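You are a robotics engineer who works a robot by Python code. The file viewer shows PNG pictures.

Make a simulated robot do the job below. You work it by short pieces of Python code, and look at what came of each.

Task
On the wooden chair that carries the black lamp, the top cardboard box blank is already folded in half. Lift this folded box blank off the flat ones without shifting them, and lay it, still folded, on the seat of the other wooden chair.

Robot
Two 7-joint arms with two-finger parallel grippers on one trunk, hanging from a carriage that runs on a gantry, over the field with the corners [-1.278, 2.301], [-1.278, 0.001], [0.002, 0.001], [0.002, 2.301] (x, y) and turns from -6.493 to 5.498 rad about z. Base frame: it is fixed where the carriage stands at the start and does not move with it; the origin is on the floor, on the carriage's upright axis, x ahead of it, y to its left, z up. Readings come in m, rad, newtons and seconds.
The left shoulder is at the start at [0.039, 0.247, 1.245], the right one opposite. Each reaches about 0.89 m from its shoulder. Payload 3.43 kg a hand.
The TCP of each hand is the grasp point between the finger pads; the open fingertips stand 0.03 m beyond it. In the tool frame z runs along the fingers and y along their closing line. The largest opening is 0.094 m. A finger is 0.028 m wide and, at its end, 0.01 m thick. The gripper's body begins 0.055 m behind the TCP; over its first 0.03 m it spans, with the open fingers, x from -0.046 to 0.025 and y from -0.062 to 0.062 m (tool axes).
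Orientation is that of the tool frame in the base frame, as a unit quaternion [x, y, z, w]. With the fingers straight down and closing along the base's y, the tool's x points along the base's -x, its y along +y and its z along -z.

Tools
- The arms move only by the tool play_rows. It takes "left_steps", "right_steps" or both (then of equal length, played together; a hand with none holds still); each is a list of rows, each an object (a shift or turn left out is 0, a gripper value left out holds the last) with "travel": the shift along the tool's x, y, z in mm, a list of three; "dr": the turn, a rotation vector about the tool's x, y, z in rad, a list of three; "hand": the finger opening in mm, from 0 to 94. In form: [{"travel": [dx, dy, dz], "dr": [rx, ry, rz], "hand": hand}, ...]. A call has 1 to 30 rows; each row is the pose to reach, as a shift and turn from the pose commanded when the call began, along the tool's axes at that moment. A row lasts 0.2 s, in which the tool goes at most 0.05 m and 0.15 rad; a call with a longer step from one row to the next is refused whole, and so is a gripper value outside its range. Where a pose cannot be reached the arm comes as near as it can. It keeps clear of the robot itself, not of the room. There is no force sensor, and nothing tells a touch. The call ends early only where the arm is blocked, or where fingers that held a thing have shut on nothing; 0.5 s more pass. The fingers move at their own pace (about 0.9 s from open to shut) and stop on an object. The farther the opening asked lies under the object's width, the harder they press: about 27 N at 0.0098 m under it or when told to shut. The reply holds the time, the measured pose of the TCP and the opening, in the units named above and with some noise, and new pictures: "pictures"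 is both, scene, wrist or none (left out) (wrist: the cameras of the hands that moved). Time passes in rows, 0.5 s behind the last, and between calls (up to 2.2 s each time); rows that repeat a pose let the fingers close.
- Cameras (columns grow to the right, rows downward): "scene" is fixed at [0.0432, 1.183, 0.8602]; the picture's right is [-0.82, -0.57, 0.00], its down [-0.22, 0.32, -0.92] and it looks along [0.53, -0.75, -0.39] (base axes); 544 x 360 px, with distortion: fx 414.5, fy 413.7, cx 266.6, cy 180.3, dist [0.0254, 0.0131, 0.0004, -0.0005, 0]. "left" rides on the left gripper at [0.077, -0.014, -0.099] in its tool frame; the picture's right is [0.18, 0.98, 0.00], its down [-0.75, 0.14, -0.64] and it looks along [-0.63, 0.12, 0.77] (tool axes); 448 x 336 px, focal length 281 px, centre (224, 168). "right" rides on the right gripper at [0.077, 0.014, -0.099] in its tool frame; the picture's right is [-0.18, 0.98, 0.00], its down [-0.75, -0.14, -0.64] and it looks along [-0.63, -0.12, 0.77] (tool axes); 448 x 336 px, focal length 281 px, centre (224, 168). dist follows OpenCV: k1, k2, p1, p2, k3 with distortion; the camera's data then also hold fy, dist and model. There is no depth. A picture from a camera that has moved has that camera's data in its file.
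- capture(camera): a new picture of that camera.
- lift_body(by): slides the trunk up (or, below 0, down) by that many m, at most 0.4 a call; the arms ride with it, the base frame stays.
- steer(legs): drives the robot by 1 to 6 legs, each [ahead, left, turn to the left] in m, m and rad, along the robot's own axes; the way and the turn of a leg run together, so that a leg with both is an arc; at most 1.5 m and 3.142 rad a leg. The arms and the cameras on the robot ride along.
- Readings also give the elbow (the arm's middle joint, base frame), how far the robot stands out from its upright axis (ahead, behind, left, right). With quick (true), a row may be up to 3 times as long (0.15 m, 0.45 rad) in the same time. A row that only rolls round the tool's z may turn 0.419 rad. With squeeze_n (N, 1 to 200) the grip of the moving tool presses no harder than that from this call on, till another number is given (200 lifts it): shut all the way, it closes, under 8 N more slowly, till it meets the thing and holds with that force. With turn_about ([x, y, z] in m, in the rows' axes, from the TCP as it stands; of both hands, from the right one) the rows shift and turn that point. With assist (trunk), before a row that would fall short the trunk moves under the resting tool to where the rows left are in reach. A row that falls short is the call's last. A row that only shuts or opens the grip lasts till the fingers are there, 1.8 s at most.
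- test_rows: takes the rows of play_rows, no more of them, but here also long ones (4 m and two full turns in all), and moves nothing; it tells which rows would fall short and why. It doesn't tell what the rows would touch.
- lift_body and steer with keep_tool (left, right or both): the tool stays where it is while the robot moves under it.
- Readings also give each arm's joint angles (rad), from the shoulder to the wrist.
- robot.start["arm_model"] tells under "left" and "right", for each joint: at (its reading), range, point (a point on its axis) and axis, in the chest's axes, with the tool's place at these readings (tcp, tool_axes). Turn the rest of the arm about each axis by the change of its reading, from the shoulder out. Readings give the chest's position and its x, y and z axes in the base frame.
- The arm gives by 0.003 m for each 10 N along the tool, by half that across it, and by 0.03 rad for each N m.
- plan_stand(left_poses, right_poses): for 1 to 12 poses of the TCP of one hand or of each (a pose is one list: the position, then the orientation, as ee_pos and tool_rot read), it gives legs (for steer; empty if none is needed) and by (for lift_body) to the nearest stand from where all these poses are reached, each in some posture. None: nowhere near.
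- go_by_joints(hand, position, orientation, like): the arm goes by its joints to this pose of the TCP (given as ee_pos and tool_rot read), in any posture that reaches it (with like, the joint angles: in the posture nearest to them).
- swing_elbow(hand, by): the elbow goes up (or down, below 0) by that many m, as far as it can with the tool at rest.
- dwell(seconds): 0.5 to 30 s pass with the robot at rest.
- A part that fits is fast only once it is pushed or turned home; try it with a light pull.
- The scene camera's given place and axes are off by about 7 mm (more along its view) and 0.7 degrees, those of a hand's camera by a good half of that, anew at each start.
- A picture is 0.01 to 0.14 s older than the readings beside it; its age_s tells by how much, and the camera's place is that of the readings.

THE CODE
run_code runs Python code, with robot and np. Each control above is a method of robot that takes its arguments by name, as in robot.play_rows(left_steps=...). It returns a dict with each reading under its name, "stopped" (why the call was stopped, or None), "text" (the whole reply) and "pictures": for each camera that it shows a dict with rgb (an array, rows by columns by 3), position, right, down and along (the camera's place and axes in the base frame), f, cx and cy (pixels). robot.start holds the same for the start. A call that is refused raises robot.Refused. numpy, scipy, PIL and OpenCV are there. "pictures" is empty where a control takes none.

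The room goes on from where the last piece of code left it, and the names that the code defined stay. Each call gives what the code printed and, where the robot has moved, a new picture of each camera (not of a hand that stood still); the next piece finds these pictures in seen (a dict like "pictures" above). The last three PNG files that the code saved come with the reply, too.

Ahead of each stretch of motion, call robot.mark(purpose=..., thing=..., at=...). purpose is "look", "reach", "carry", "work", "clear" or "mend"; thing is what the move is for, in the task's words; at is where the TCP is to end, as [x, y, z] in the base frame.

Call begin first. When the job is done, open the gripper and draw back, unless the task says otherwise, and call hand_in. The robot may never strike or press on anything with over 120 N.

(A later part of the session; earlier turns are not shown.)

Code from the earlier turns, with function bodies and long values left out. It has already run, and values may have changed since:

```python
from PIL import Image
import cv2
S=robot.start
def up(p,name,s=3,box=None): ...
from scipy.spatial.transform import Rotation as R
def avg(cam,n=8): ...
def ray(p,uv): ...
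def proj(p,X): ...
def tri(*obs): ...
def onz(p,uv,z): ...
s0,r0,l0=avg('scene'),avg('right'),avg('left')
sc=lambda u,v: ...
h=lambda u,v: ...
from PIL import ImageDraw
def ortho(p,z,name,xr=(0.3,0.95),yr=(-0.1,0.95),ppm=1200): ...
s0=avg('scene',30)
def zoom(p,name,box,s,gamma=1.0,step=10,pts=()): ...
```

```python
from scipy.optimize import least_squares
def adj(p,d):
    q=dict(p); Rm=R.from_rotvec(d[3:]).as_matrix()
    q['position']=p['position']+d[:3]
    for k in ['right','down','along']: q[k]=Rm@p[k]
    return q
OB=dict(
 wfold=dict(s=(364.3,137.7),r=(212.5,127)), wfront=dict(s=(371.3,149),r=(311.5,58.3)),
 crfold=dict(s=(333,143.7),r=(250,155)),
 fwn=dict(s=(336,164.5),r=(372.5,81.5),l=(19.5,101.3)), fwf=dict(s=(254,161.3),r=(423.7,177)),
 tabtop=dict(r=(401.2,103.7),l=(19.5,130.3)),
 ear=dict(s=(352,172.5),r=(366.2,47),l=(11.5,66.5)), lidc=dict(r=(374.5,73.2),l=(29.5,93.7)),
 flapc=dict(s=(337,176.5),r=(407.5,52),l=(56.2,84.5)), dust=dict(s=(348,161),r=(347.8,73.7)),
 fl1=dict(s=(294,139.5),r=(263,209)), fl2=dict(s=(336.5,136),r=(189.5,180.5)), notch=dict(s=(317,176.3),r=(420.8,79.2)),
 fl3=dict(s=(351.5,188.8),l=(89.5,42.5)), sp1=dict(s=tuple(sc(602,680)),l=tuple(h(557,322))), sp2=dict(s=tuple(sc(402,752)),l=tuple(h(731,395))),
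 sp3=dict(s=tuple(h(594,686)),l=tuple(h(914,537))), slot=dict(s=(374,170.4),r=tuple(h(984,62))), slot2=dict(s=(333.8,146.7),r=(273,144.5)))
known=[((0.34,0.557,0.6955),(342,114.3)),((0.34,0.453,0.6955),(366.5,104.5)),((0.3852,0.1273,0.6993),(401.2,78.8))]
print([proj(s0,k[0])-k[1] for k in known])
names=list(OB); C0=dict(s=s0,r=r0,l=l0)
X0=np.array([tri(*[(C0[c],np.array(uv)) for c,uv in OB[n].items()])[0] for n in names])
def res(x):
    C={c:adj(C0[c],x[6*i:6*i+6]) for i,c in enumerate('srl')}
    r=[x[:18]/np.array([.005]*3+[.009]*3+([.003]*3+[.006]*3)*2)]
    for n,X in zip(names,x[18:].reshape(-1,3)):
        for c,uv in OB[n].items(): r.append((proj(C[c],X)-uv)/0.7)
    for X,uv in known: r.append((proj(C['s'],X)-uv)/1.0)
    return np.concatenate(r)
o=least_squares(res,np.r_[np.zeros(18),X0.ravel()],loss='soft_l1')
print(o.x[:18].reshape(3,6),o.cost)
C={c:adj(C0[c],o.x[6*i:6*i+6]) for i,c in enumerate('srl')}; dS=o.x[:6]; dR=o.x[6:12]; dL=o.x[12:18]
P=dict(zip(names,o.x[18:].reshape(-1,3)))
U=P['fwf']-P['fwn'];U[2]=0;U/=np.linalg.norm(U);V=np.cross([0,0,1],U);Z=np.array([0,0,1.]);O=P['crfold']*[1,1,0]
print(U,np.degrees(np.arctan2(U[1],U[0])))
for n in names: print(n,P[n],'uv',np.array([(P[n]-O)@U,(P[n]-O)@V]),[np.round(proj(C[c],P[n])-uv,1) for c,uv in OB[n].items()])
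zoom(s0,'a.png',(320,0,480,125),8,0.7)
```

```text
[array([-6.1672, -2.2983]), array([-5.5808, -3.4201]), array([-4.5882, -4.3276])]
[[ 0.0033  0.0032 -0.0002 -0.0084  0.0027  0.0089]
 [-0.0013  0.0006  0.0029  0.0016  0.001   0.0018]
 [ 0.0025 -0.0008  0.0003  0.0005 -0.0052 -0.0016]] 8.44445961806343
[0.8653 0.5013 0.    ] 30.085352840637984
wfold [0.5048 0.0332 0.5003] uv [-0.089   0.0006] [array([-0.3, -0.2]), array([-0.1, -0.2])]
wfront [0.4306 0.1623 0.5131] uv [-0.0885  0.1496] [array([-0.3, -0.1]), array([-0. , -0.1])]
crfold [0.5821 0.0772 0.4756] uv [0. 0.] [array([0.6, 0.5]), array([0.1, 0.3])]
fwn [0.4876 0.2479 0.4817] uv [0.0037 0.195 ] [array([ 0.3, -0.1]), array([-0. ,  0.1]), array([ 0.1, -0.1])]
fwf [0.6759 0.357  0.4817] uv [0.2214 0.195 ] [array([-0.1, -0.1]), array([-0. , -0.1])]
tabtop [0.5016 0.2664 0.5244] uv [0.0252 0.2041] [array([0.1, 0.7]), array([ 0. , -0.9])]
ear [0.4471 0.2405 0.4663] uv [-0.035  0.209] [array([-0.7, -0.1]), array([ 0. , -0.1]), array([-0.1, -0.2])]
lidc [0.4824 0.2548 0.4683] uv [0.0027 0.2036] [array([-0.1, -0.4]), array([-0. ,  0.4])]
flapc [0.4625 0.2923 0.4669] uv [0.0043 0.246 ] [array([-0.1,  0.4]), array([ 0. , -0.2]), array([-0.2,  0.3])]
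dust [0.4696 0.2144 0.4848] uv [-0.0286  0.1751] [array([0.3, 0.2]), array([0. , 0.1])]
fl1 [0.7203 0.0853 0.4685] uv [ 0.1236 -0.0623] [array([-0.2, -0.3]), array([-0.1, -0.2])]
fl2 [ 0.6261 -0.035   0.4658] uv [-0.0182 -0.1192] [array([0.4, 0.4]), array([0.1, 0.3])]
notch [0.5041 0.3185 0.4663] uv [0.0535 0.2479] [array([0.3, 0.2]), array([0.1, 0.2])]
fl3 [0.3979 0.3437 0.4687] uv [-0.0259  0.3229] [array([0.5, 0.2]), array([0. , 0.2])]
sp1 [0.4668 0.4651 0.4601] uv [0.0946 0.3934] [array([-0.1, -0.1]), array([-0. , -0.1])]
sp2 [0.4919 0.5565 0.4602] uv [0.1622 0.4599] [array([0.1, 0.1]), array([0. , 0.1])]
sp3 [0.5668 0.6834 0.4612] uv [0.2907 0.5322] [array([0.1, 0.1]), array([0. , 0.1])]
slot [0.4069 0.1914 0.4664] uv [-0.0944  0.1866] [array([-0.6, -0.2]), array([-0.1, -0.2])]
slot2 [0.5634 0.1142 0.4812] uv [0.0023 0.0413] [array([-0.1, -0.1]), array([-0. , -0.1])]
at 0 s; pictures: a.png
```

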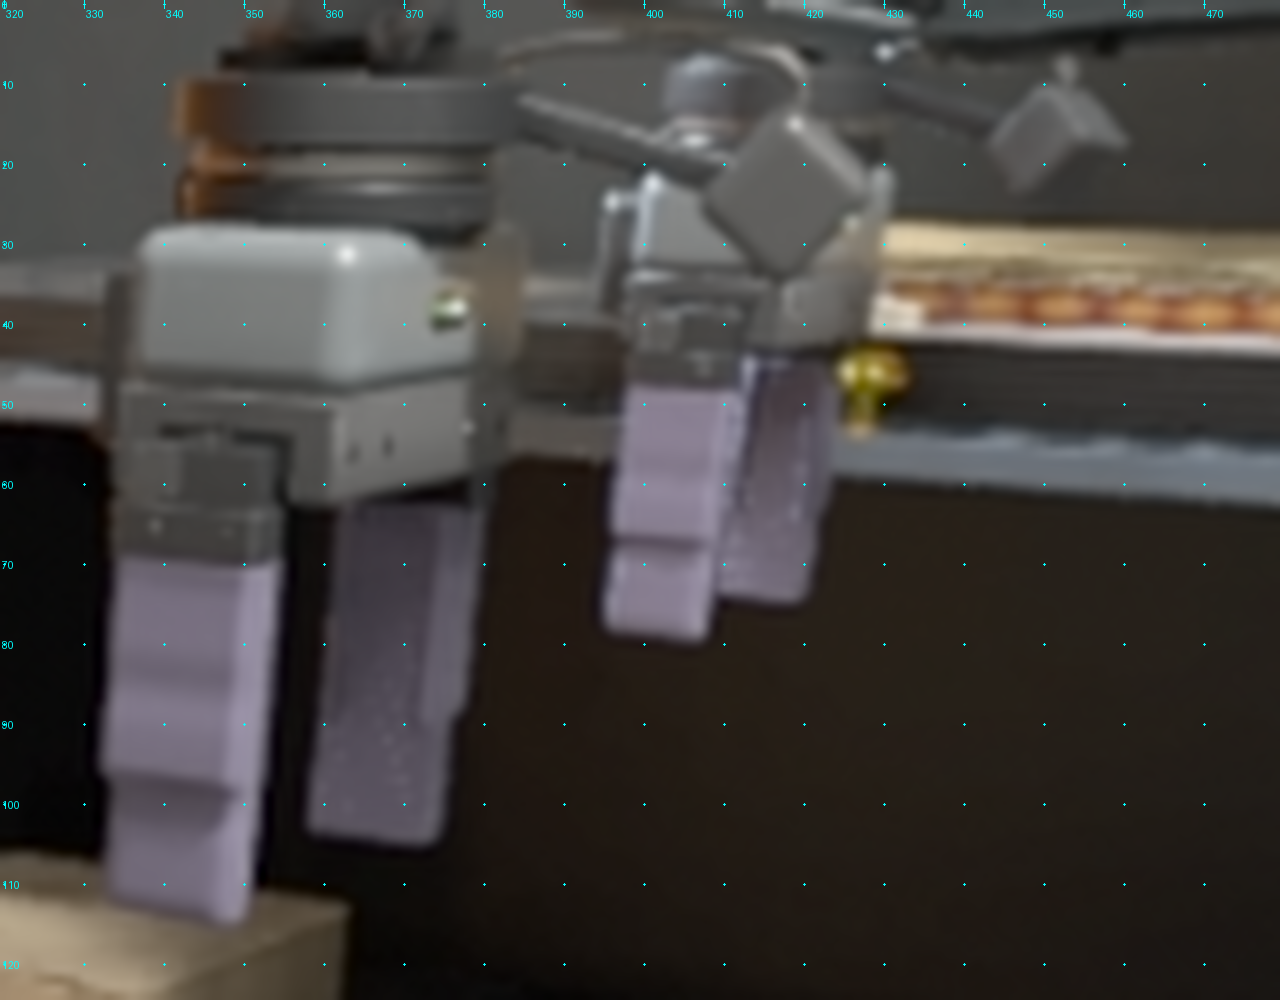

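```python
sA=C['s']
for n,uv in dict(seatFL_front=(440,985),seatL1=(200,880),seatL2=(15,760),seatL0=(350,985),seatFR=(935,622),boxN=(410,622),boxR=(638,524),boxL=(238,555),back1=(20,622),back2=(230,558),ear=(760,578)).items():
    print(n,onz(sA,h(*uv),0.46))
o_,d_=ray(sA,h(400,540)); b=onz(sA,h(410,622),.46); print('box top',o_+d_*(b[0]-o_[0])/d_[0])
def ony(p,uv,y):
    o,d=ray(p,uv);return o+d*(y-o[1])/d[1]
print('cab speck',tri((sA,sc(1305,487)),(C['r'],h(371,39))))
print('cab box',tri((sA,h(1005,378)),(C['r'],h(525,615))))
print('cab floor',onz(sA,h(1110,800),0),onz(sA,h(1590,970),0))
for y in (-0.05,-0.1,-0.2):
    print(y,[ony(sA,h(*uv),y) for uv in [(880,105),(880,150),(1620,195),(1620,135),(1620,95),(1340,490),(1345,410),(865,370)]])
# gripper body in the tool frame
Rt=R.from_quat(S['right_tool_rot']).as_matrix(); Tp=np.array(S['right_ee_pos'])
for n,uv in dict(railL=(195,735),railR=(1205,615),tipL=(420,372),tipL2=(472,485),tipR=(955,282),tipRo=(1005,277),stepR=(1105,355),stepR0=(1060,350),carR=(1295,565)).items():
    o_,d_=ray(r0,h(*uv)); o_=Rt.T@(o_-Tp); d_=Rt.T@d_
    print(n,[o_+d_*(x-o_[0])/d_[0] for x in (0.025,0.02,0.014,-0.014)])
print('lamp',onz(sA,sc(395,215),0.49))
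```

```text
seatFL_front [0.4319 0.9193 0.46  ]
seatL1 [0.5881 0.9399 0.46  ]
seatL2 [0.7772 0.9398 0.46  ]
seatL0 [0.4646 0.9424 0.46  ]
seatFR [0.4361 0.4676 0.46  ]
boxN [0.7414 0.6914 0.46  ]
boxR [0.7392 0.4529 0.46  ]
boxL [0.9512 0.6936 0.46  ]
back1 [0.9625 0.8521 0.46  ]
back2 [0.9506 0.7008 0.46  ]
ear [0.5854 0.481  0.46  ]
box top [0.7414 0.6911 0.5239]
cab speck (array([ 0.3636, -0.0671,  0.3944]), [array([-0.5, -0.1]), array([-0.6, -1.1])])
cab box (array([ 0.6537, -0.0676,  0.4917]), [array([0., 0.]), array([-0., -0.])])
cab floor [ 0.4732 -0.0622  0.    ] [-0.0186 -0.0684  0.    ]
-0.05 [array([ 0.8204, -0.05  ,  0.7778]), array([ 0.8186, -0.05  ,  0.7305]), array([ 0.116 , -0.05  ,  0.7326]), array([ 0.1266, -0.05  ,  0.778 ]), array([ 0.1336, -0.05  ,  0.8076]), array([ 0.2801, -0.05  ,  0.4433]), array([ 0.2889, -0.05  ,  0.5227]), array([ 0.8303, -0.05  ,  0.4768])]
-0.1 [array([ 0.8517, -0.1   ,  0.7744]), array([ 0.8498, -0.1   ,  0.7253]), array([ 0.1189, -0.1   ,  0.7275]), array([ 0.1299, -0.1   ,  0.7747]), array([ 0.1371, -0.1   ,  0.8055]), array([ 0.2896, -0.1   ,  0.4265]), array([ 0.2987, -0.1   ,  0.509 ]), array([ 0.862 , -0.1   ,  0.4613])]
-0.2 [array([ 0.9143, -0.2   ,  0.7678]), array([ 0.9123, -0.2   ,  0.7148]), array([ 0.1245, -0.2   ,  0.7171]), array([ 0.1364, -0.2   ,  0.768 ]), array([ 0.1442, -0.2   ,  0.8012]), array([ 0.3085, -0.2   ,  0.3928]), array([ 0.3183, -0.2   ,  0.4817]), array([ 0.9255, -0.2   ,  0.4303])]
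railL [array([ 0.025 , -0.0357, -0.0578]), array([ 0.02  , -0.0406, -0.0537]), array([ 0.014 , -0.0464, -0.0489]), array([-0.014 , -0.0738, -0.0263])]
railR [array([ 0.025 ,  0.044 , -0.0578]), array([ 0.02  ,  0.0468, -0.0538]), array([ 0.014 ,  0.0503, -0.049 ]), array([-0.014 ,  0.0663, -0.0264])]
tipL [array([ 0.025 , -0.0295, -0.0016]), array([ 0.02  , -0.0338,  0.008 ]), array([ 0.014 , -0.039 ,  0.0194]), array([-0.014 , -0.063 ,  0.0726])]
tipL2 [array([ 0.025 , -0.017 , -0.0287]), array([ 0.02  , -0.0201, -0.0218]), array([ 0.014 , -0.0238, -0.0135]), array([-0.014 , -0.041 ,  0.0249])]
tipR [array([ 0.025 ,  0.0404, -0.0017]), array([0.02  , 0.0429, 0.0078]), array([0.014 , 0.0459, 0.0192]), array([-0.014 ,  0.06  ,  0.0723])]
tipRo [array([ 0.025 ,  0.0462, -0.0026]), array([0.02  , 0.0492, 0.0068]), array([0.014 , 0.0529, 0.0181]), array([-0.014 ,  0.0701,  0.0708])]
stepR [array([ 0.025 ,  0.0503, -0.0228]), array([ 0.02  ,  0.0537, -0.0153]), array([ 0.014 ,  0.0579, -0.0064]), array([-0.014 ,  0.0773,  0.0353])]
stepR0 [array([ 0.025 ,  0.0465, -0.0205]), array([ 0.02  ,  0.0497, -0.0129]), array([ 0.014 ,  0.0534, -0.0037]), array([-0.014 ,  0.0708,  0.0393])]
carR [array([ 0.025 ,  0.052 , -0.0542]), array([ 0.02  ,  0.0556, -0.0498]), array([ 0.014 ,  0.06  , -0.0445]), array([-0.014 ,  0.0803, -0.02  ])]
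lamp [0.8466 0.0668 0.49  ]
at 0 s; pictures: none, as the robot has not moved
```

```python
AM=S['arm_model']
def fk(q,side='right'):
    m=AM[side]; Rm=np.eye(3); t=np.zeros(3); pts=[]
    for i in range(7):
        p=np.array(m['point'][i]); a=np.array(m['axis'][i]); a=a/np.linalg.norm(a)
        pts.append(Rm@p+t)
        Ri=R.from_rotvec(a*(q[i]-m['at'][i])).as_matrix()
        t=t+Rm@(p-Ri@p); Rm=Rm@Ri
    return Rm@np.array(m['tcp'])+t,Rm@np.array(m['tool_axes']).T,np.array(pts)
Rz=lambda a:R.from_euler('z',a).as_matrix()
rng=np.array(AM['right']['range'])
def ik(Pw,Rw,base,q0):
    Rb=Rz(base[2]); c=np.array([base[0],base[1],base[3]])
    p=Rb.T@(Pw-c); Rr=Rb.T@Rw
    def f(q):
        a,b,_=fk(q); return np.r_[(a-p)*100,R.from_matrix(b@Rr.T).as_rotvec()*30,(q-q0)*0.3]
    o=least_squares(f,np.clip(q0,rng[:,0]+.03,rng[:,1]-.03),bounds=(rng[:,0]+.02,rng[:,1]-.02),max_nfev=30)
    return o.x,np.linalg.norm(o.fun[:6]),fk(o.x)[2]@Rb.T+c
def toolR(yaw,tilt,up=1):
    u=np.array([np.cos(yaw),np.sin(yaw),0]); z=u*np.cos(tilt)-Z*np.sin(tilt); y=up*(u*np.sin(tilt)+Z*np.cos(tilt))
    return np.c_[np.cross(y,z),y,z]
W=lambda u,v,z:O+u*U+v*V+z*Z
yaw0=np.arctan2(U[1],U[0])
outl=np.array([(-.092,0),(.314,0),(.314,.15),(.255,.15),(.26,.21),(.248,.235),(.222,.247),(0,.247),(-.026,.235),(-.037,.21),(-.033,.15),(-.092,.15)])
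dense=np.concatenate([np.linspace(a,b,15) for a,b in zip(outl,np.roll(outl,-1,0))])
for yw in range(0,100,10):
    best=None
    for cx in np.arange(.52,.72,.005):
        for cy in np.arange(.65,.86,.005):
            p=(dense-[.111,.107])@Rz(np.radians(yw))[:2,:2].T+[cx,cy]
            mb=np.min(np.hypot(np.maximum(.74-p[:,0],0),np.maximum(p[:,1]-.693,0))); me=np.min(np.hypot(p[:,0]-.59,p[:,1]-.47))-.02
            ms=min(p[:,0].min()-.432,.94-p[:,1].max(),.94-p[:,0].max())
            scv=min(ms,me-.01) if mb>0.025 else -1
            if best is None or scv>best[0]: best=(scv,cx,cy,mb,me,ms)
    print(yw,np.array(best))
from scipy.spatial.transform import Slerp
def chain(poses,bases,n=5):
    q=np.array(AM['right']['at']); out=[]
    for (p0,R0),(p1,R1),b0,b1 in zip(poses,poses[1:],bases,bases[1:]):
        sl=Slerp([0,1],R.from_matrix([R0,R1]))
        for s in np.linspace(0,1,n+1)[1:]:
            q,e,pts=ik(p0+(p1-p0)*s,sl(s).as_matrix(),np.array(b0)+(np.array(b1)-b0)*s,q)
        print('  q',np.round(q,2),'err %.2f'%e,'elbow',np.round(pts[3],2),'wrist',np.round(pts[5],2))
t=np.radians(26)
for upv in (1,-1):
  for b in [(-0.05,0.35,0.6),(-0.12,0.35,0.6),(0,0.35,0.3)]:
    print(upv,b)
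    Rg=toolR(yaw0,t,upv); G=W(-.045,.125,.495)
    poses=[(Tp,Rt),(Tp,Rt),(Tp-.17*Z,Rt),(G-.1*U+.03*Z,Rg),(G,Rg),(G+[0,.25,.12],Rg),(G+[0,.54,0],Rg),(G+[-.09,.49,0.05],Rg)]
    chain(poses,[(0,0,0,1.245),b+(1.245,)]+[b+(1.05,)]*6)
```

```text
0 [-0.025   0.61    0.825   0.025   0.2282 -0.025 ]
10 [-0.0221  0.62    0.805   0.0268  0.1977 -0.0221]
20 [-0.0195  0.62    0.79    0.0263  0.1636 -0.0195]
30 [-0.0143  0.615   0.77    0.0251  0.1203 -0.0143]
40 [-0.0061  0.615   0.76    0.0252  0.0791 -0.0061]
50 [-0.0031  0.615   0.75    0.0265  0.0405 -0.0031]
60 [0.0027 0.615  0.74   0.0258 0.0238 0.0027]
70 [0.0085 0.61   0.72   0.0263 0.0188 0.0085]
80 [0.0126 0.605  0.72   0.0308 0.0259 0.0126]
90 [0.017 0.59  0.72  0.043 0.027 0.017]
1 (-0.05, 0.35, 0.6)
  q [-0.16 -0.29  1.01  2.   -0.2  -1.67 -0.24] err 0.01 elbow [0.05 0.21 0.91] wrist [0.39 0.07 0.92]
  q [-0.14 -0.3   1.03  2.07 -0.2  -1.74 -0.25] err 0.00 elbow [0.06 0.21 0.72] wrist [0.39 0.07 0.75]
  q [ 0.87 -0.04  2.47  1.79  0.62 -1.99 -1.45] err 0.03 elbow [0.33 0.3  0.81] wrist [0.25 0.03 0.61]
  q [ 1.02  0.05  2.54  1.6   0.62 -1.69 -1.55] err 0.00 elbow [0.37 0.3  0.85] wrist [0.33 0.08 0.58]
  q [ 1.39 -0.31  2.55  1.91  1.45 -1.68 -2.33] err 4.86 elbow [0.34 0.42 0.97] wrist [0.33 0.28 0.7 ]
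  q [ 1.13 -0.38  2.55  1.32  1.45 -1.74 -2.48] err 25.48 elbow [0.29 0.42 0.89] wrist [0.32 0.38 0.59]
  q [ 1.08 -0.38  2.55  1.32  1.45 -1.77 -2.5 ] err 20.59 elbow [0.28 0.41 0.87] wrist [0.3  0.37 0.57]
1 (-0.12, 0.35, 0.6)
  q [-0.05 -0.13  0.97  1.83 -0.26 -1.7  -0.12] err 0.00 elbow [0.04 0.18 0.91] wrist [0.39 0.07 0.92]
  q [-0.03 -0.14  0.99  1.89 -0.26 -1.77 -0.13] err 0.00 elbow [0.05 0.19 0.71] wrist [0.39 0.07 0.75]
  q [ 1.02  0.07  2.55  1.72  0.22 -1.81 -1.15] err 0.01 elbow [0.3  0.29 0.85] wrist [0.25 0.03 0.61]
  q [ 1.08  0.11  2.55  1.48  0.36 -1.53 -1.3 ] err 0.01 elbow [0.32 0.28 0.87] wrist [0.33 0.08 0.58]
  q [ 1.55 -0.38  2.55  1.81  0.15 -1.24 -0.99] err 5.71 elbow [0.25 0.44 1.02] wrist [0.38 0.29 0.71]
  q [ 0.83 -0.38  2.55  0.13 -0.51 -0.11 -0.92] err 1.45 elbow [0.17 0.38 0.81] wrist [0.33 0.61 0.59]
  q [ 0.62 -0.38  1.66  0.05 -0.69  0.31 -0.25] err 7.52 elbow [0.15 0.36 0.78] wrist [0.26 0.59 0.55]
1 (0, 0.35, 0.3)
  q [-0.26 -0.21  0.58  2.   -0.28 -1.67 -0.03] err 0.00 elbow [0.04 0.16 0.91] wrist [0.39 0.07 0.92]
  q [-0.24 -0.23  0.6   2.07 -0.28 -1.74 -0.05] err 0.00 elbow [0.04 0.17 0.72] wrist [0.39 0.07 0.75]
  q [ 0.79 -0.38  2.12  1.77  1.02 -1.99 -1.73] err 0.02 elbow [0.29 0.29 0.81] wrist [0.25 0.03 0.61]
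  q [ 1.04 -0.19  2.4   1.54  1.02 -1.62 -1.97] err 0.00 elbow [0.36 0.25 0.86] wrist [0.33 0.08 0.58]
  q [ 1.33 -0.38  2.55  1.66  1.45 -1.48 -2.45] err 9.85 elbow [0.37 0.32 0.95] wrist [0.37 0.23 0.66]
  q [ 0.69 -0.38  2.55  0.05 -0.07 -0.44 -1.24] err 14.59 elbow [0.26 0.29 0.79] wrist [0.43 0.48 0.54]
  q [ 0.56 -0.38  2.55  0.05 -0.13 -0.68 -1.29] err 18.86 elbow [0.22 0.28 0.76] wrist [0.36 0.46 0.49]
-1 (-0.05, 0.35, 0.6)
  q [-0.16 -0.29  1.01  2.   -0.2  -1.67 -0.24] err 0.01 elbow [0.05 0.21 0.91] wrist [0.39 0.07 0.92]
  q [-0.14 -0.3   1.03  2.07 -0.2  -1.74 -0.25] err 0.00 elbow [0.06 0.21 0.72] wrist [0.39 0.07 0.75]
  q [-0.76 -0.05  0.68  1.79 -0.59  0.13 -1.44] err 0.00 elbow [-0.06  0.04  0.79] wrist [0.25 0.03 0.61]
  q [-0.52  0.04  0.6   1.61 -0.53  0.03 -1.48] err 0.00 elbow [0.02 0.06 0.74] wrist [0.33 0.08 0.58]
  q [-0.36 -0.34  0.21  1.97 -0.12 -0.47 -1.83] err 0.00 elbow [-0.01  0.21  0.74] wrist [0.33 0.33 0.7 ]
  q [ 0.44 -0.38 -0.24  0.52  0.52  0.1  -1.52] err 0.02 elbow [0.18 0.37 0.78] wrist [0.33 0.62 0.58]
  q [-0.03 -0.33 -0.45  1.26  0.62 -0.13 -1.73] err 0.00 elbow [0.07 0.28 0.73] wrist [0.24 0.57 0.63]
-1 (-0.12, 0.35, 0.6)
  q [-0.05 -0.13  0.97  1.83 -0.26 -1.7  -0.12] err 0.00 elbow [0.04 0.18 0.91] wrist [0.39 0.07 0.92]
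  q [-0.03 -0.14  0.99  1.89 -0.26 -1.77 -0.13] err 0.00 elbow [0.05 0.19 0.71] wrist [0.39 0.07 0.75]
  q [-0.7   0.18  0.55  1.71 -0.42  0.1  -1.28] err 0.00 elbow [-0.07 -0.    0.78] wrist [0.25 0.03 0.61]
  q [-0.42  0.25  0.45  1.48 -0.39  0.04 -1.32] err 0.00 elbow [0.02 0.03 0.74] wrist [0.33 0.08 0.58]
  q [-0.21 -0.04  0.1   1.83 -0.03 -0.5  -1.58] err 0.00 elbow [0.01 0.15 0.71] wrist [0.33 0.33 0.7 ]
  q [ 0.73 -0.37  0.69  0.19  0.07  0.38 -2.29] err 0.56 elbow [0.19 0.39 0.82] wrist [0.33 0.61 0.58]
  q [ 0.36  0.06 -1.04  1.11  0.78 -0.54 -1.06] err 0.01 elbow [0.16 0.25 0.74] wrist [0.24 0.57 0.63]
-1 (0, 0.35, 0.3)
  q [-0.26 -0.21  0.58  2.   -0.28 -1.67 -0.03] err 0.00 elbow [0.04 0.16 0.91] wrist [0.39 0.07 0.92]
  q [-0.24 -0.23  0.6   2.07 -0.28 -1.74 -0.05] err 0.00 elbow [0.04 0.17 0.72] wrist [0.39 0.07 0.75]
  q [-0.8   0.55 -0.03  1.85  0.03  0.12 -1.16] err 0.00 elbow [-0.01 -0.1   0.83] wrist [0.25 0.03 0.61]
  q [-0.47  0.49 -0.14  1.64 -0.04  0.03 -1.18] err 0.00 elbow [ 0.05 -0.06  0.77] wrist [0.33 0.08 0.58]
  q [-0.25  0.11 -0.47  1.88  0.27 -0.49 -1.6 ] err 0.00 elbow [0.06 0.09 0.72] wrist [0.33 0.33 0.7 ]
  q [ 0.75 -0.38 -2.07  0.44  0.29 -0.7   0.14] err 2.08 elbow [0.25 0.33 0.82] wrist [0.33 0.6  0.59]
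  q [ 0.88 -0.19 -2.19  1.09  0.51 -1.16  0.02] err 0.00 elbow [0.31 0.28 0.83] wrist [0.24 0.57 0.63]
at 0 s; pictures: none, as the robot has not moved
```

```python
t=np.radians(23); wop=0.028
def tcp_from_tip(u,v,z,Rg,w=wop):   # lower finger's inner tip edge -> TCP (tool y up)
    return W(u,v,z)+Rg[:,1]*w/2-Rg[:,2]*0.03
Rg=toolR(yaw0,t,1); G=tcp_from_tip(-.018,.125,.480,Rg); PG=tcp_from_tip(-.115,.125,.505,Rg)
def place(yw,c):
    Rr=Rz(np.radians(yw)-yaw0); return Rr@(G-W(.111,.107,0))+[c[0],c[1],-.006],Rr@Rg
PL,Rp=place(65,(.608,.73)); print(G,PG,PL)
for b in [(-0.08,0.38,0.6),(-0.1,0.42,0.6),(-0.12,0.40,0.5),(-0.15,0.36,0.35),(-0.05,0.42,0.7)]:
    print(b)
    q=np.array(AM['right']['at'])
    for s in np.linspace(0,1,6)[1:]: q,e,pts=ik(Tp,Rt,tuple(np.array(b)*s)+(1.245,),q)
    q1=q; print(' steer',np.round(q,2),np.round(pts[3],2))
    q,e,pts=ik(PG+.2*Z,Rg,b+(1.245,),np.array([-.6,-.2,.9,1.9,-.3,-.6,1.5])); print(' turn',np.round(q,2),round(e,2),np.round(pts[3],2))
    print('   tcp on joint path',[np.round(Rz(b[2])@fk(q1+(q-q1)*s)[0]+[b[0],b[1],1.245],2) for s in (.25,.5,.75)])
    prev=(PG,Rg)
    for n,(p,Rr) in dict(G=(G,Rg),lift=(G+.1*Z,Rg),mid=((G+PL)/2+.13*Z,toolR(np.radians(50),t)),above=(PL+.1*Z,Rp),PL=(PL,Rp),out=(PL-.11*Rp[:,2],Rp)).items():
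        sl=Slerp([0,1],R.from_matrix([prev[1],Rr]))
        for s in (.25,.5,.75,1): q,e,pts=ik(prev[0]+(p-prev[0])*s,sl(s).as_matrix(),b+(1.045,),q)
        prev=(p,Rr); print(' ',n,np.round(q,2),round(e,2),np.round(pts[3],2),np.round(pts[5],2))
```

```text
[0.4847 0.1653 0.5046] [0.4008 0.1167 0.5296] [0.5278 0.6006 0.4986]
(-0.08, 0.38, 0.6)
 steer [-0.07 -0.2   1.09  1.9  -0.24 -1.69 -0.26] [0.06 0.23 0.91]
 turn [-0.62 -0.04  0.86  1.69 -0.78  0.14  1.66] 0.0 [-0.05  0.09  0.96]
   tcp on joint path [array([0.43, 0.04, 0.71]), array([0.45, 0.05, 0.7 ]), array([0.44, 0.08, 0.71])]
  G [-0.41  0.04  0.76  1.52 -0.69  0.04  1.61] 0.0 [0.02 0.11 0.73] [0.33 0.08 0.58]
  lift [-0.48  0.02  0.83  1.87 -0.77 -0.14  1.83] 0.0 [-0.01  0.1   0.74] [0.33 0.08 0.68]
  mid [-0.23  0.04  0.49  1.86 -0.8  -0.38  1.76] 0.0 [0.07 0.15 0.71] [0.39 0.25 0.71]
  above [ 0.18 -0.02  0.17  1.36 -0.67 -0.4   1.5 ] 0.0 [0.16 0.25 0.72] [0.45 0.44 0.67]
  PL [ 0.27  0.01  0.14  0.93 -0.6  -0.12  1.32] 0.0 [0.2  0.26 0.73] [0.45 0.44 0.57]
  out [-0.04  0.05  0.25  1.43 -0.76 -0.24  1.49] 0.0 [0.12 0.19 0.71] [0.41 0.35 0.62]
(-0.1, 0.42, 0.6)
 steer [-0.01 -0.11  1.19  1.8  -0.28 -1.7  -0.31] [0.07 0.25 0.91]
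 turn [-0.6   0.06  0.9   1.59 -0.82  0.18  1.69] 0.01 [-0.05  0.1   0.96]
   tcp on joint path [array([0.43, 0.04, 0.71]), array([0.45, 0.04, 0.71]), array([0.45, 0.08, 0.71])]
  G [-0.39  0.14  0.8   1.42 -0.73  0.09  1.64] 0.0 [0.02 0.12 0.73] [0.33 0.08 0.58]
  lift [-0.47  0.11  0.88  1.78 -0.81 -0.08  1.87] 0.0 [-0.    0.11  0.74] [0.33 0.08 0.68]
  mid [-0.23  0.14  0.54  1.81 -0.86 -0.3   1.83] 0.0 [0.07 0.16 0.71] [0.39 0.25 0.71]
  above [ 0.17  0.07  0.19  1.36 -0.74 -0.35  1.58] 0.0 [0.16 0.26 0.72] [0.45 0.44 0.67]
  PL [ 0.26  0.09  0.15  0.93 -0.66 -0.09  1.37] 0.0 [0.19 0.28 0.73] [0.45 0.44 0.57]
  out [-0.04  0.14  0.28  1.41 -0.81 -0.19  1.55] 0.0 [0.12 0.2  0.71] [0.41 0.35 0.62]
(-0.12, 0.4, 0.5)
 steer [ 0.01 -0.06  0.96  1.74 -0.32 -1.7  -0.15] [0.05 0.21 0.91]
 turn [-0.47  0.08  0.81  1.59 -0.83  0.06  1.65] 0.01 [-0.06  0.1   0.94]
   tcp on joint path [array([0.42, 0.05, 0.71]), array([0.44, 0.06, 0.7 ]), array([0.44, 0.09, 0.71])]
  G [-0.24  0.15  0.69  1.37 -0.73 -0.    1.58] 0.0 [0.02 0.11 0.72] [0.33 0.08 0.58]
  lift [-0.31  0.13  0.76  1.73 -0.81 -0.19  1.81] 0.0 [-0.01  0.11  0.72] [0.33 0.08 0.68]
  mid [-0.06  0.11  0.42  1.69 -0.85 -0.38  1.75] 0.0 [0.06 0.16 0.71] [0.39 0.25 0.71]
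  above [ 0.34  0.01  0.11  1.13 -0.71 -0.35  1.48] 0.0 [0.16 0.27 0.74] [0.45 0.44 0.67]
  PL [ 0.51  0.04  0.05  0.57 -0.64 -0.    1.27] 0.0 [0.21 0.28 0.76] [0.45 0.44 0.57]
  out [ 0.13  0.1   0.18  1.23 -0.8  -0.21  1.48] 0.0 [0.12 0.2  0.72] [0.41 0.35 0.62]
(-0.15, 0.36, 0.35)
 steer [ 0.09  0.02  0.62  1.6  -0.35 -1.69  0.08] [0.03 0.14 0.91]
 turn [-0.25  0.06  0.66  1.53 -0.83 -0.12  1.56] 0.01 [-0.07  0.09  0.91]
   tcp on joint path [array([0.41, 0.07, 0.7 ]), array([0.43, 0.08, 0.7 ]), array([0.42, 0.1 , 0.71])]
  G [-0.01  0.1   0.55  1.24 -0.71 -0.13  1.45] 0.0 [0.01 0.1  0.71] [0.33 0.08 0.58]
  lift [-0.06  0.07  0.59  1.6  -0.79 -0.35  1.66] 0.0 [-0.01  0.1   0.71] [0.33 0.08 0.68]
  mid [ 0.18 -0.01  0.28  1.44 -0.8  -0.48  1.57] 0.0 [0.06 0.17 0.72] [0.39 0.25 0.71]
  above [ 0.7  -0.12  0.05  0.54 -0.62 -0.22  1.25] 0.01 [0.18 0.26 0.81] [0.45 0.44 0.67]
  PL [ 0.85 -0.08 -1.34  0.18  0.    0.44  2.47] 3.37 [0.19 0.28 0.83] [0.43 0.43 0.6 ]
  out [ 0.79  0.02  0.26  0.05 -0.81 -0.04  0.9 ] 2.94 [0.22 0.22 0.83] [0.43 0.35 0.59]
(-0.05, 0.42, 0.7)
 steer [-0.02 -0.25  1.42  1.93 -0.19 -1.69 -0.53] [0.1  0.3  0.91]
 turn [-0.76 -0.07  0.96  1.65 -0.79  0.31  1.68] 0.01 [-0.03  0.11  0.99]
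   tcp on joint path [array([0.44, 0.02, 0.72]), array([0.47, 0.03, 0.72]), array([0.46, 0.07, 0.72])]
  G [-0.57  0.02  0.88  1.53 -0.71  0.18  1.67] 0.0 [0.03 0.13 0.75] [0.33 0.08 0.58]
  lift [-0.66 -0.02  0.97  1.89 -0.78  0.03  1.89] 0.0 [0.   0.12 0.77] [0.33 0.08 0.68]
  mid [-0.44  0.03  0.64  1.99 -0.83 -0.25  1.83] 0.0 [0.07 0.16 0.73] [0.39 0.25 0.71]
  above [-0.04  0.02  0.28  1.6  -0.73 -0.38  1.59] 0.0 [0.16 0.26 0.71] [0.45 0.44 0.67]
  PL [ 0.03  0.04  0.25  1.23 -0.65 -0.14  1.4 ] 0.0 [0.18 0.27 0.71] [0.45 0.44 0.57]
  out [-0.25  0.06  0.37  1.61 -0.79 -0.18  1.55] 0.0 [0.12 0.2  0.71] [0.41 0.35 0.62]
at 0 s; pictures: none, as the robot has not moved
```

```python
robot.mark(purpose="reach",thing="folded cardboard box blank",at=[float(x) for x in G])
r=robot.steer(legs=[[0.02,0.425,0.6]],keep_tool="right")
print(r['text'])
```

```text
t: 8.9
left_ee_pos: [-0.1131, 1.0107, 0.7259]
left_tool_rot: [-0.299, 0.954, 0.0, 0.0]
left_gripper_width: 0.0941
left_joint angles: [0.014, -0.012, 0.742, 1.684, -0.155, -1.686, -0.586]
left_elbow: [-0.2024, 0.6621, 0.9069]
right_ee_pos: [0.3845, 0.0764, 0.729]
right_tool_rot: [-0.004, 1.0, 0.001, 0.001]
right_gripper_width: 0.094
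right_joint angles: [-0.026, -0.112, 1.114, 1.806, -0.183, -1.696, -0.332]
right_elbow: [0.0616, 0.2376, 0.9038]
trunk travel left (down, up): [-0.478, 0.303]
robot x, y, heading: [-0.1092, 0.4043, 0.611]
stands out: [0.396, 0.094, 0.561, 0.614]
chest position: [-0.1084, 0.4063, 1.2435]
chest axes: [[0.8211, 0.5708, 0.0], [-0.5708, 0.8211, 0.0004], [0.0003, -0.0003, 1.0]]
at 9 s; pictures: scene, right, left
```

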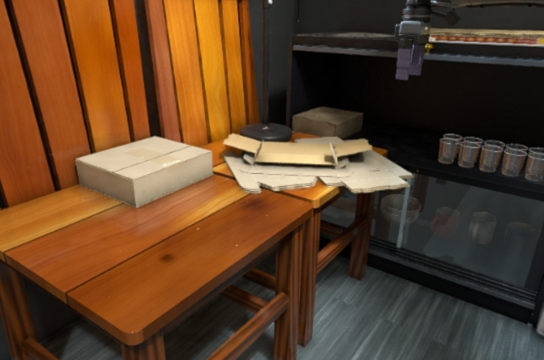

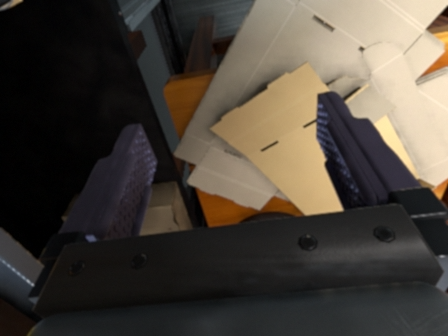

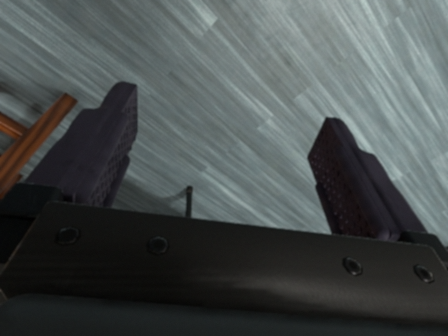

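```python
l1=seen['left']; print(onz(l1,(189,187),0),proj(l1,[0.043,1.183,0]),proj(l1,[0.043,1.183,0.5]))
s1=avg('scene',12); r1=avg('right',6)
last=r
def pose(r): return np.array(r['right_ee_pos']),R.from_quat(r['right_tool_rot']).as_matrix()
def meas(n=8):
    rs=[robot.capture(camera='right') for i in range(n)]
    return rs
rs=meas(); print(rs[0].keys())
def rows_for(path,p0,R0):
    out=[]
    for p,Rr,w in path:
        d=dict(travel=[float(x) for x in R0.T@(p-p0)*1000],dr=[float(x) for x in R.from_matrix(R0.T@Rr).as_rotvec()])
        if w is not None: d['hand']=float(w*1000)
        out.append(d)
    return out
b=(-0.1084,0.4063,0.608,1.2435)
q1=np.array(r['right_joint angles'])
q2,e,pts=ik(PG+.2*Z,Rg,b,np.array([-.6,-.2,.9,1.9,-.3,-.6,1.5])); print(q2,e,pts[3])
p0,R0=pose(r)
sm=lambda s:s*s*(3-2*s)
N=24; path=[]
for s in sm(np.linspace(0,1,N+1)[1:]):
    path.append((p0+(PG+.2*Z-p0)*s,Rz(b[2])@fk(q1+(q2-q1)*s)[1],0.094+(wop-0.094)*s))
path[-1]=(PG+.2*Z,Rg,wop)
print([round(R.from_matrix(a[1].T@c[1]).magnitude(),3) for a,c in zip(path,path[1:])])
print(robot.test_rows(right_steps=rows_for(path,p0,R0))['text'])
zoom(s1,'a.png',(215,120,395,200),8,0.8)
```

```text
[0.4872 1.4209 0.    ] [226.433   69.4087] [228.9238 186.1114]
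dict_keys(['stopped', 'text', 'taken', 'pictures'])
[-0.5862  0.0419  0.8951  1.6126 -0.8047  0.1505  1.6907] 0.005682083049492608 [-0.0527  0.098   0.9516]
[0.028, 0.045, 0.058, 0.07, 0.079, 0.087, 0.093, 0.098, 0.102, 0.106, 0.111, 0.114, 0.117, 0.119, 0.119, 0.117, 0.112, 0.103, 0.092, 0.077, 0.059, 0.037, 0.013]
every row is in reach
at 9 s; pictures: scene, a.png
```

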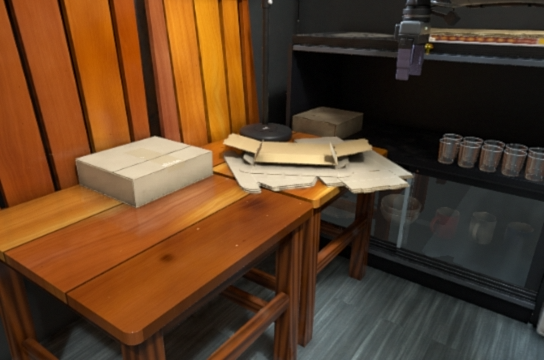

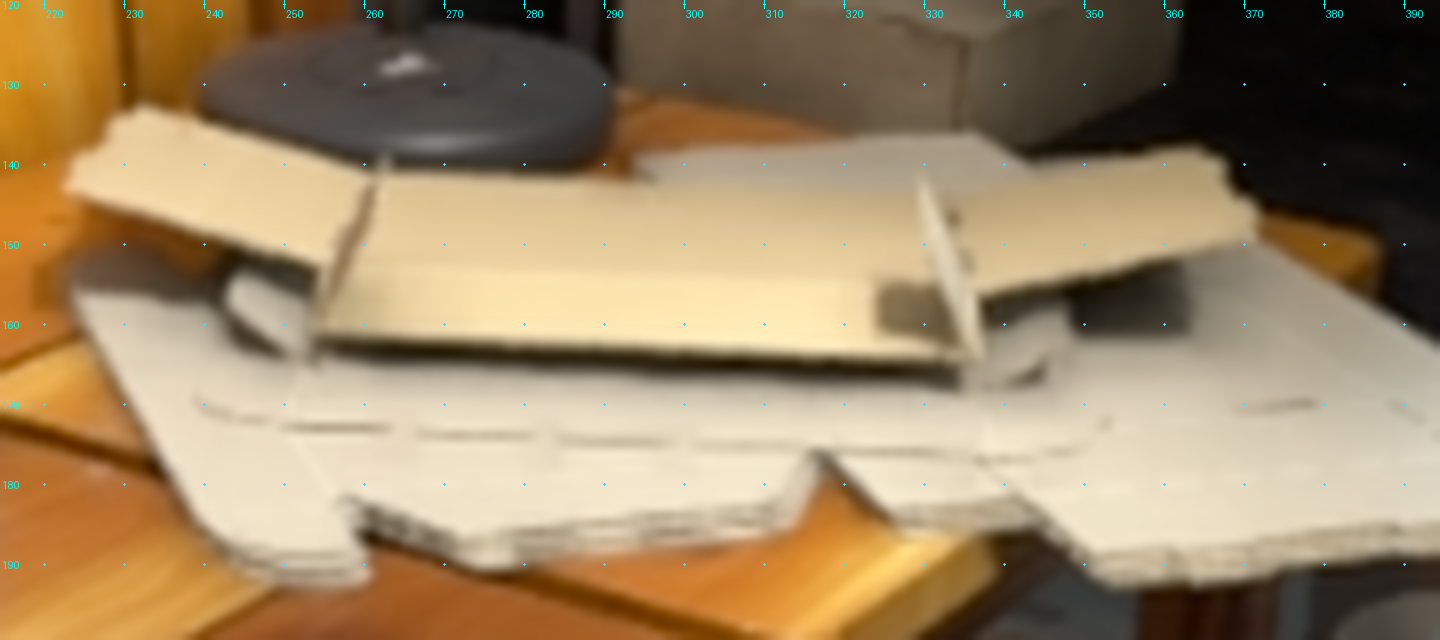

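```python
for uv in [(2,219),(40,252),(2,250),(33,280)]:
    print(uv,onz(C['r'],uv,0.778),onz(C['r'],uv,0.731))
print([np.round(p-0.19*Rr[:,2],3) for p,Rr,w in path[::3]])
zoom(r1,'a.png',(0,180,120,336),6,0.7); zoom(s1,'b.png',(380,0,544,100),8,0.6)
```

```text
(2, 219) [0.3587 0.0099 0.778 ] [ 0.4036 -0.0564  0.731 ]
(40, 252) [0.376  0.0108 0.778 ] [ 0.4361 -0.0547  0.731 ]
(2, 250) [ 0.3726 -0.0007  0.778 ] [ 0.4298 -0.0764  0.731 ]
(33, 280) [ 0.3919 -0.0025  0.778 ] [ 0.466  -0.0797  0.731 ]
[array([0.383, 0.077, 0.919]), array([0.368, 0.091, 0.918]), array([0.338, 0.11 , 0.911]), array([0.301, 0.117, 0.895]), array([0.268, 0.104, 0.872]), array([0.25 , 0.076, 0.847]), array([0.246, 0.049, 0.824]), array([0.249, 0.032, 0.807])]
at 9 s; pictures: a.png, b.png
```

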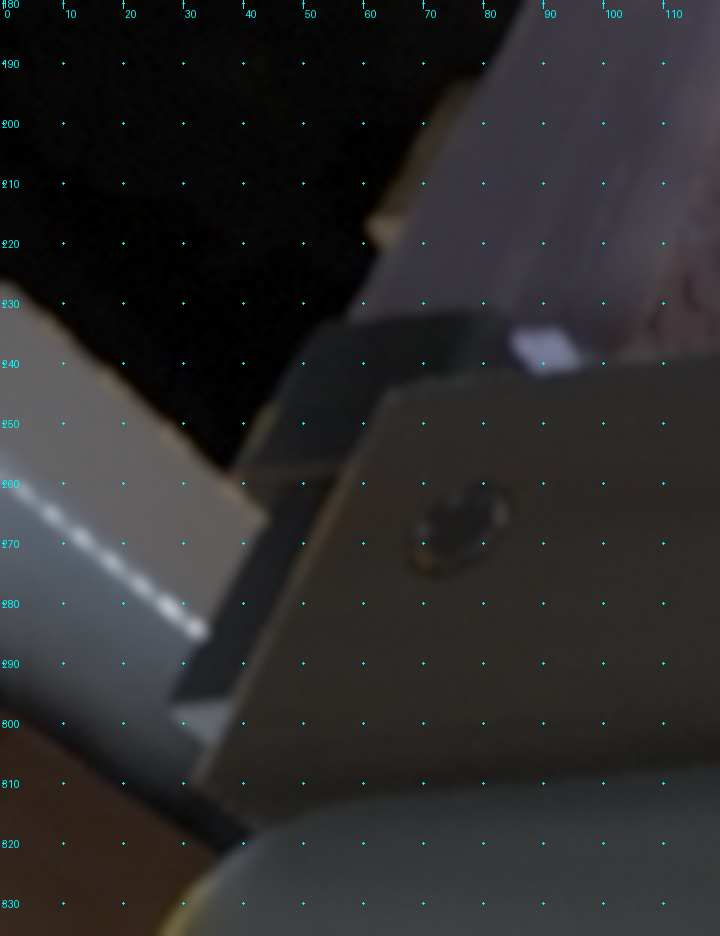

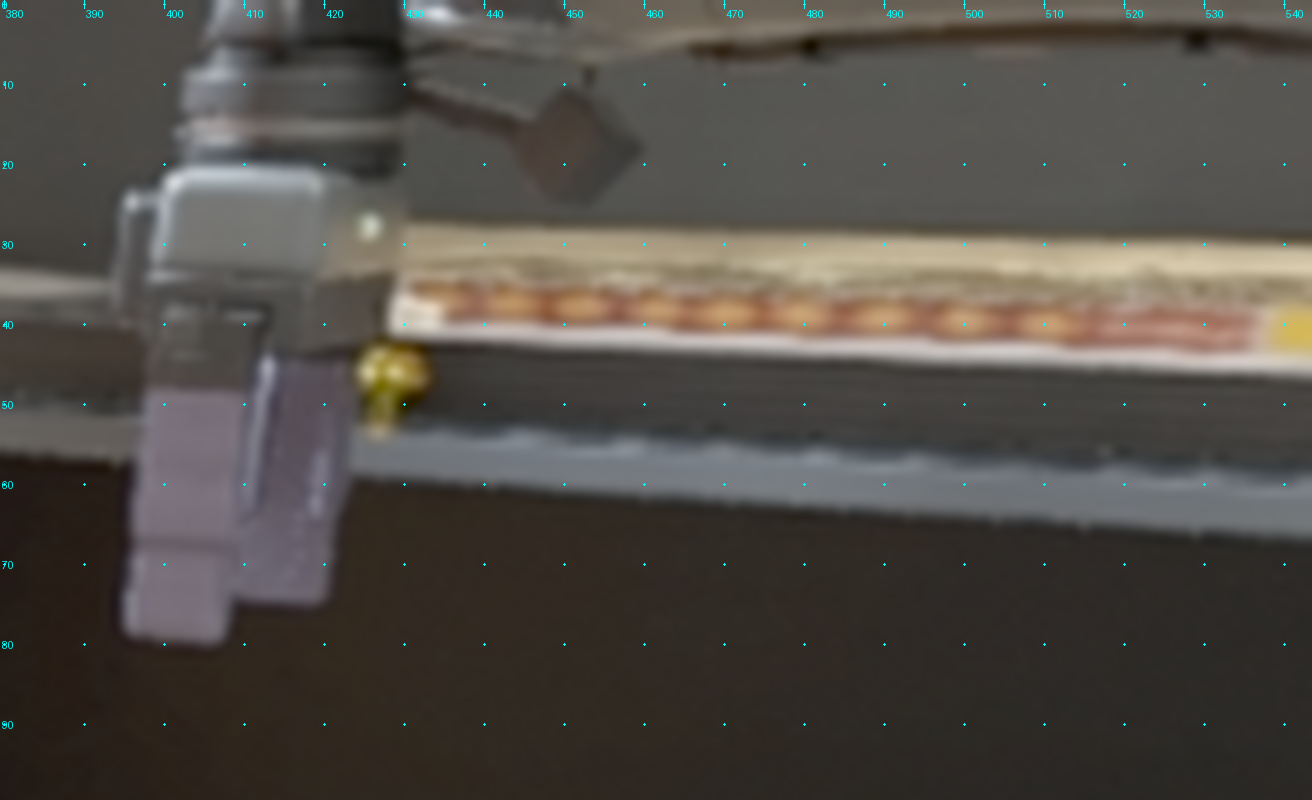

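```python
PG=tcp_from_tip(-.115,.137,.505,Rg)
N=21; path=[]
for s in sm(np.linspace(0,1,N+1)[1:]):
    path.append((p0+(PG+.2*Z-p0)*s,Rz(b[2])@fk(q1+(q2-q1)*s)[1],0.094+(wop-0.094)*s))
path[-1]=(PG+.2*Z,Rg,wop)
robot.mark(purpose="reach",thing="folded cardboard box blank",at=[float(x) for x in G])
r=robot.play_rows(right_steps=rows_for(path,p0,R0)); print(r['text'])
print(pose(r)[0]-path[-1][0],R.from_matrix(pose(r)[1]@Rg.T).as_rotvec())
rr2=r; r2=avg('right',8); s2=avg('scene',8)
up(r2,'a.png',3)
```

```text
t: 14.0
left_ee_pos: [-0.1123, 1.0113, 0.7255]
left_tool_rot: [-0.299, 0.954, 0.0, 0.0]
left_gripper_width: 0.0941
left_joint angles: [0.014, -0.012, 0.742, 1.684, -0.155, -1.688, -0.586]
left_elbow: [-0.2024, 0.6612, 0.9069]
right_ee_pos: [0.3958, 0.1261, 0.73]
right_tool_rot: [0.419, 0.722, 0.476, 0.276]
right_gripper_width: 0.0301
right_joint angles: [-0.452, -0.07, 1.073, 1.6, -0.997, 0.035, 1.566]
right_elbow: [-0.0427, 0.1487, 0.9331]
right joints allow a turn about the tool's z of: [1.571, -5.585]
trunk travel left (down, up): [-0.478, 0.303]
robot x, y, heading: [-0.1091, 0.4043, 0.611]
stands out: [0.396, 0.175, 0.56, 0.561]
chest position: [-0.1081, 0.4058, 1.2433]
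chest axes: [[0.8211, 0.5708, 0.0], [-0.5708, 0.8211, -0.0001], [-0.0001, 0.0001, 1.0]]
[ 0.001  -0.0009  0.0004] [-0.0016  0.0035 -0.0057]
at 14 s; pictures: scene, right, a.png
```

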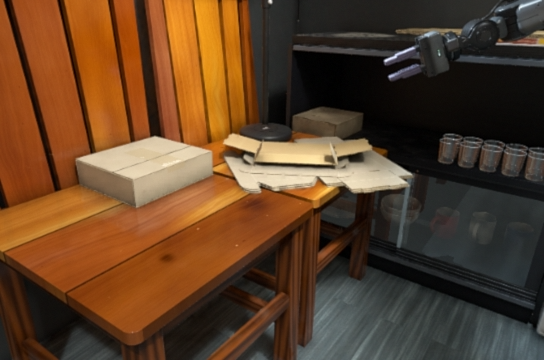

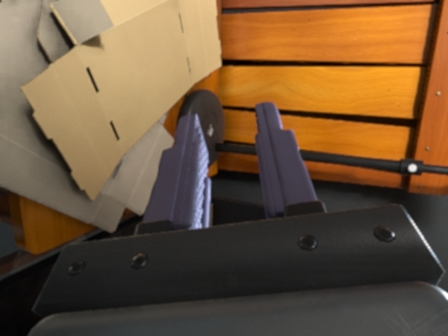

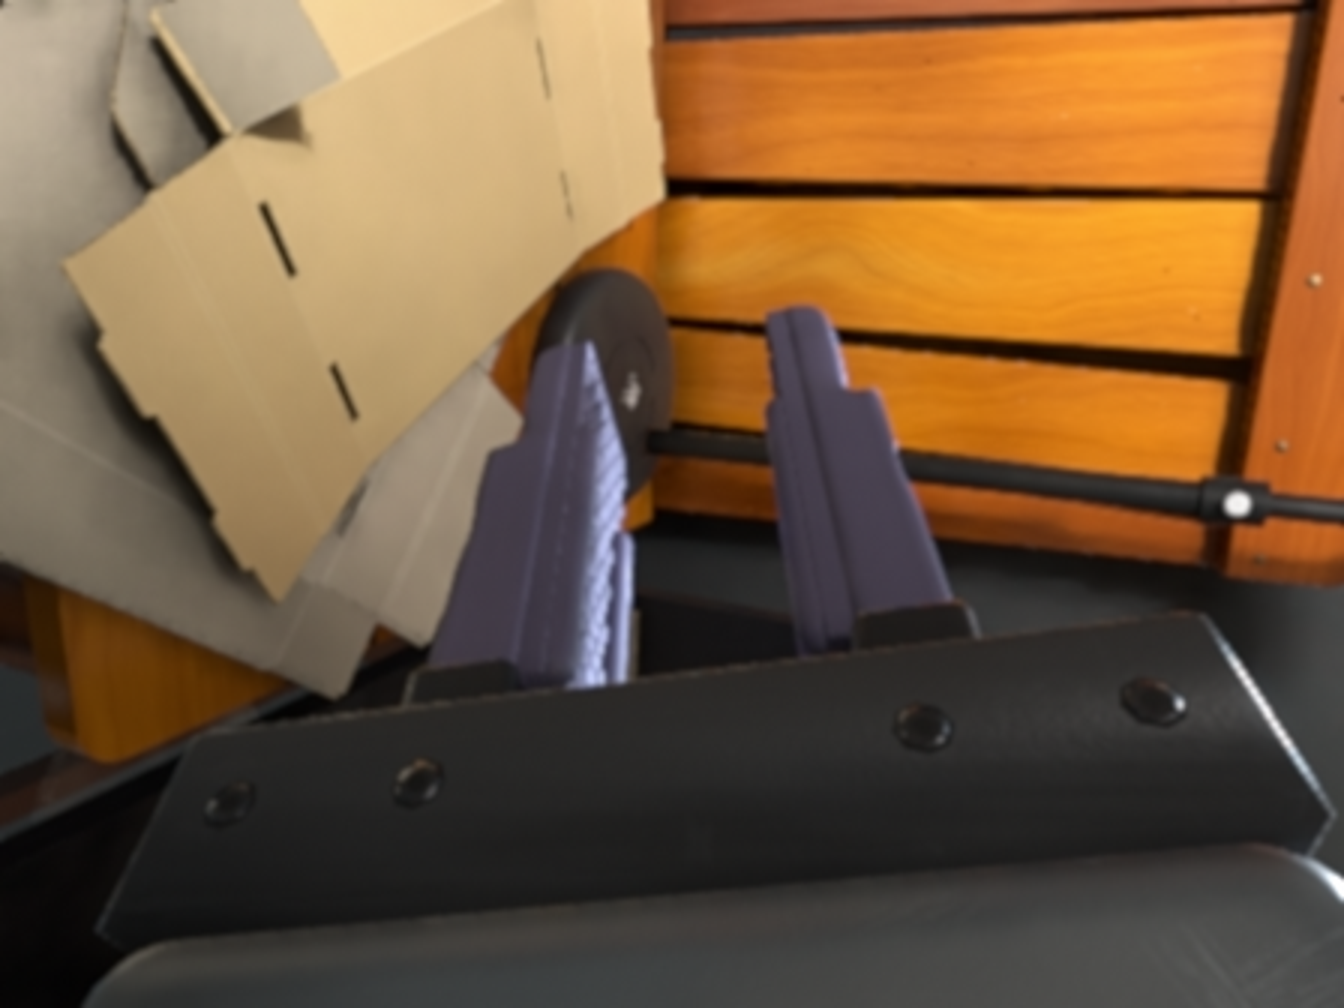

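```python
for n,uv in dict(wfold=h(278,603),wfront=h(63,262),crfold=h(370,466),dust=h(113,108),slot2=h(344,392),fwn=h(153,12)).items():
    print(n,proj(r2,P[n])-uv)
pp,RR=pose(rr2)
fing=[[pp+RR@np.array(x) for x in L] for s in (1,-1) for L in ([(0.009,s*.015,-.055),(0.009,s*.015,.03),(0.009,s*.025,.03),(0.009,s*.025,0)],)]
body=[[pp+RR@np.array(x) for x in [(.025,-.044,-.055),(.025,.044,-.055),(.025,.044,-.11),(.025,-.044,-.11),(.025,-.044,-.055)]]]
zoom(adj(s2,dS),'a.png',(370,0,544,100),8,0.6,pts=fing+body); zoom(r2,'b.png',(0,0,140,120),9,0.9)
```

```text
wfold [-3.5644 -1.6073]
wfront [-6.966  -5.2375]
crfold [-2.8848 -2.8097]
dust [-4.2152 -6.195 ]
slot2 [-2.8243 -2.8173]
fwn [-4.9833 -5.4401]
at 14 s; pictures: a.png, b.png
```

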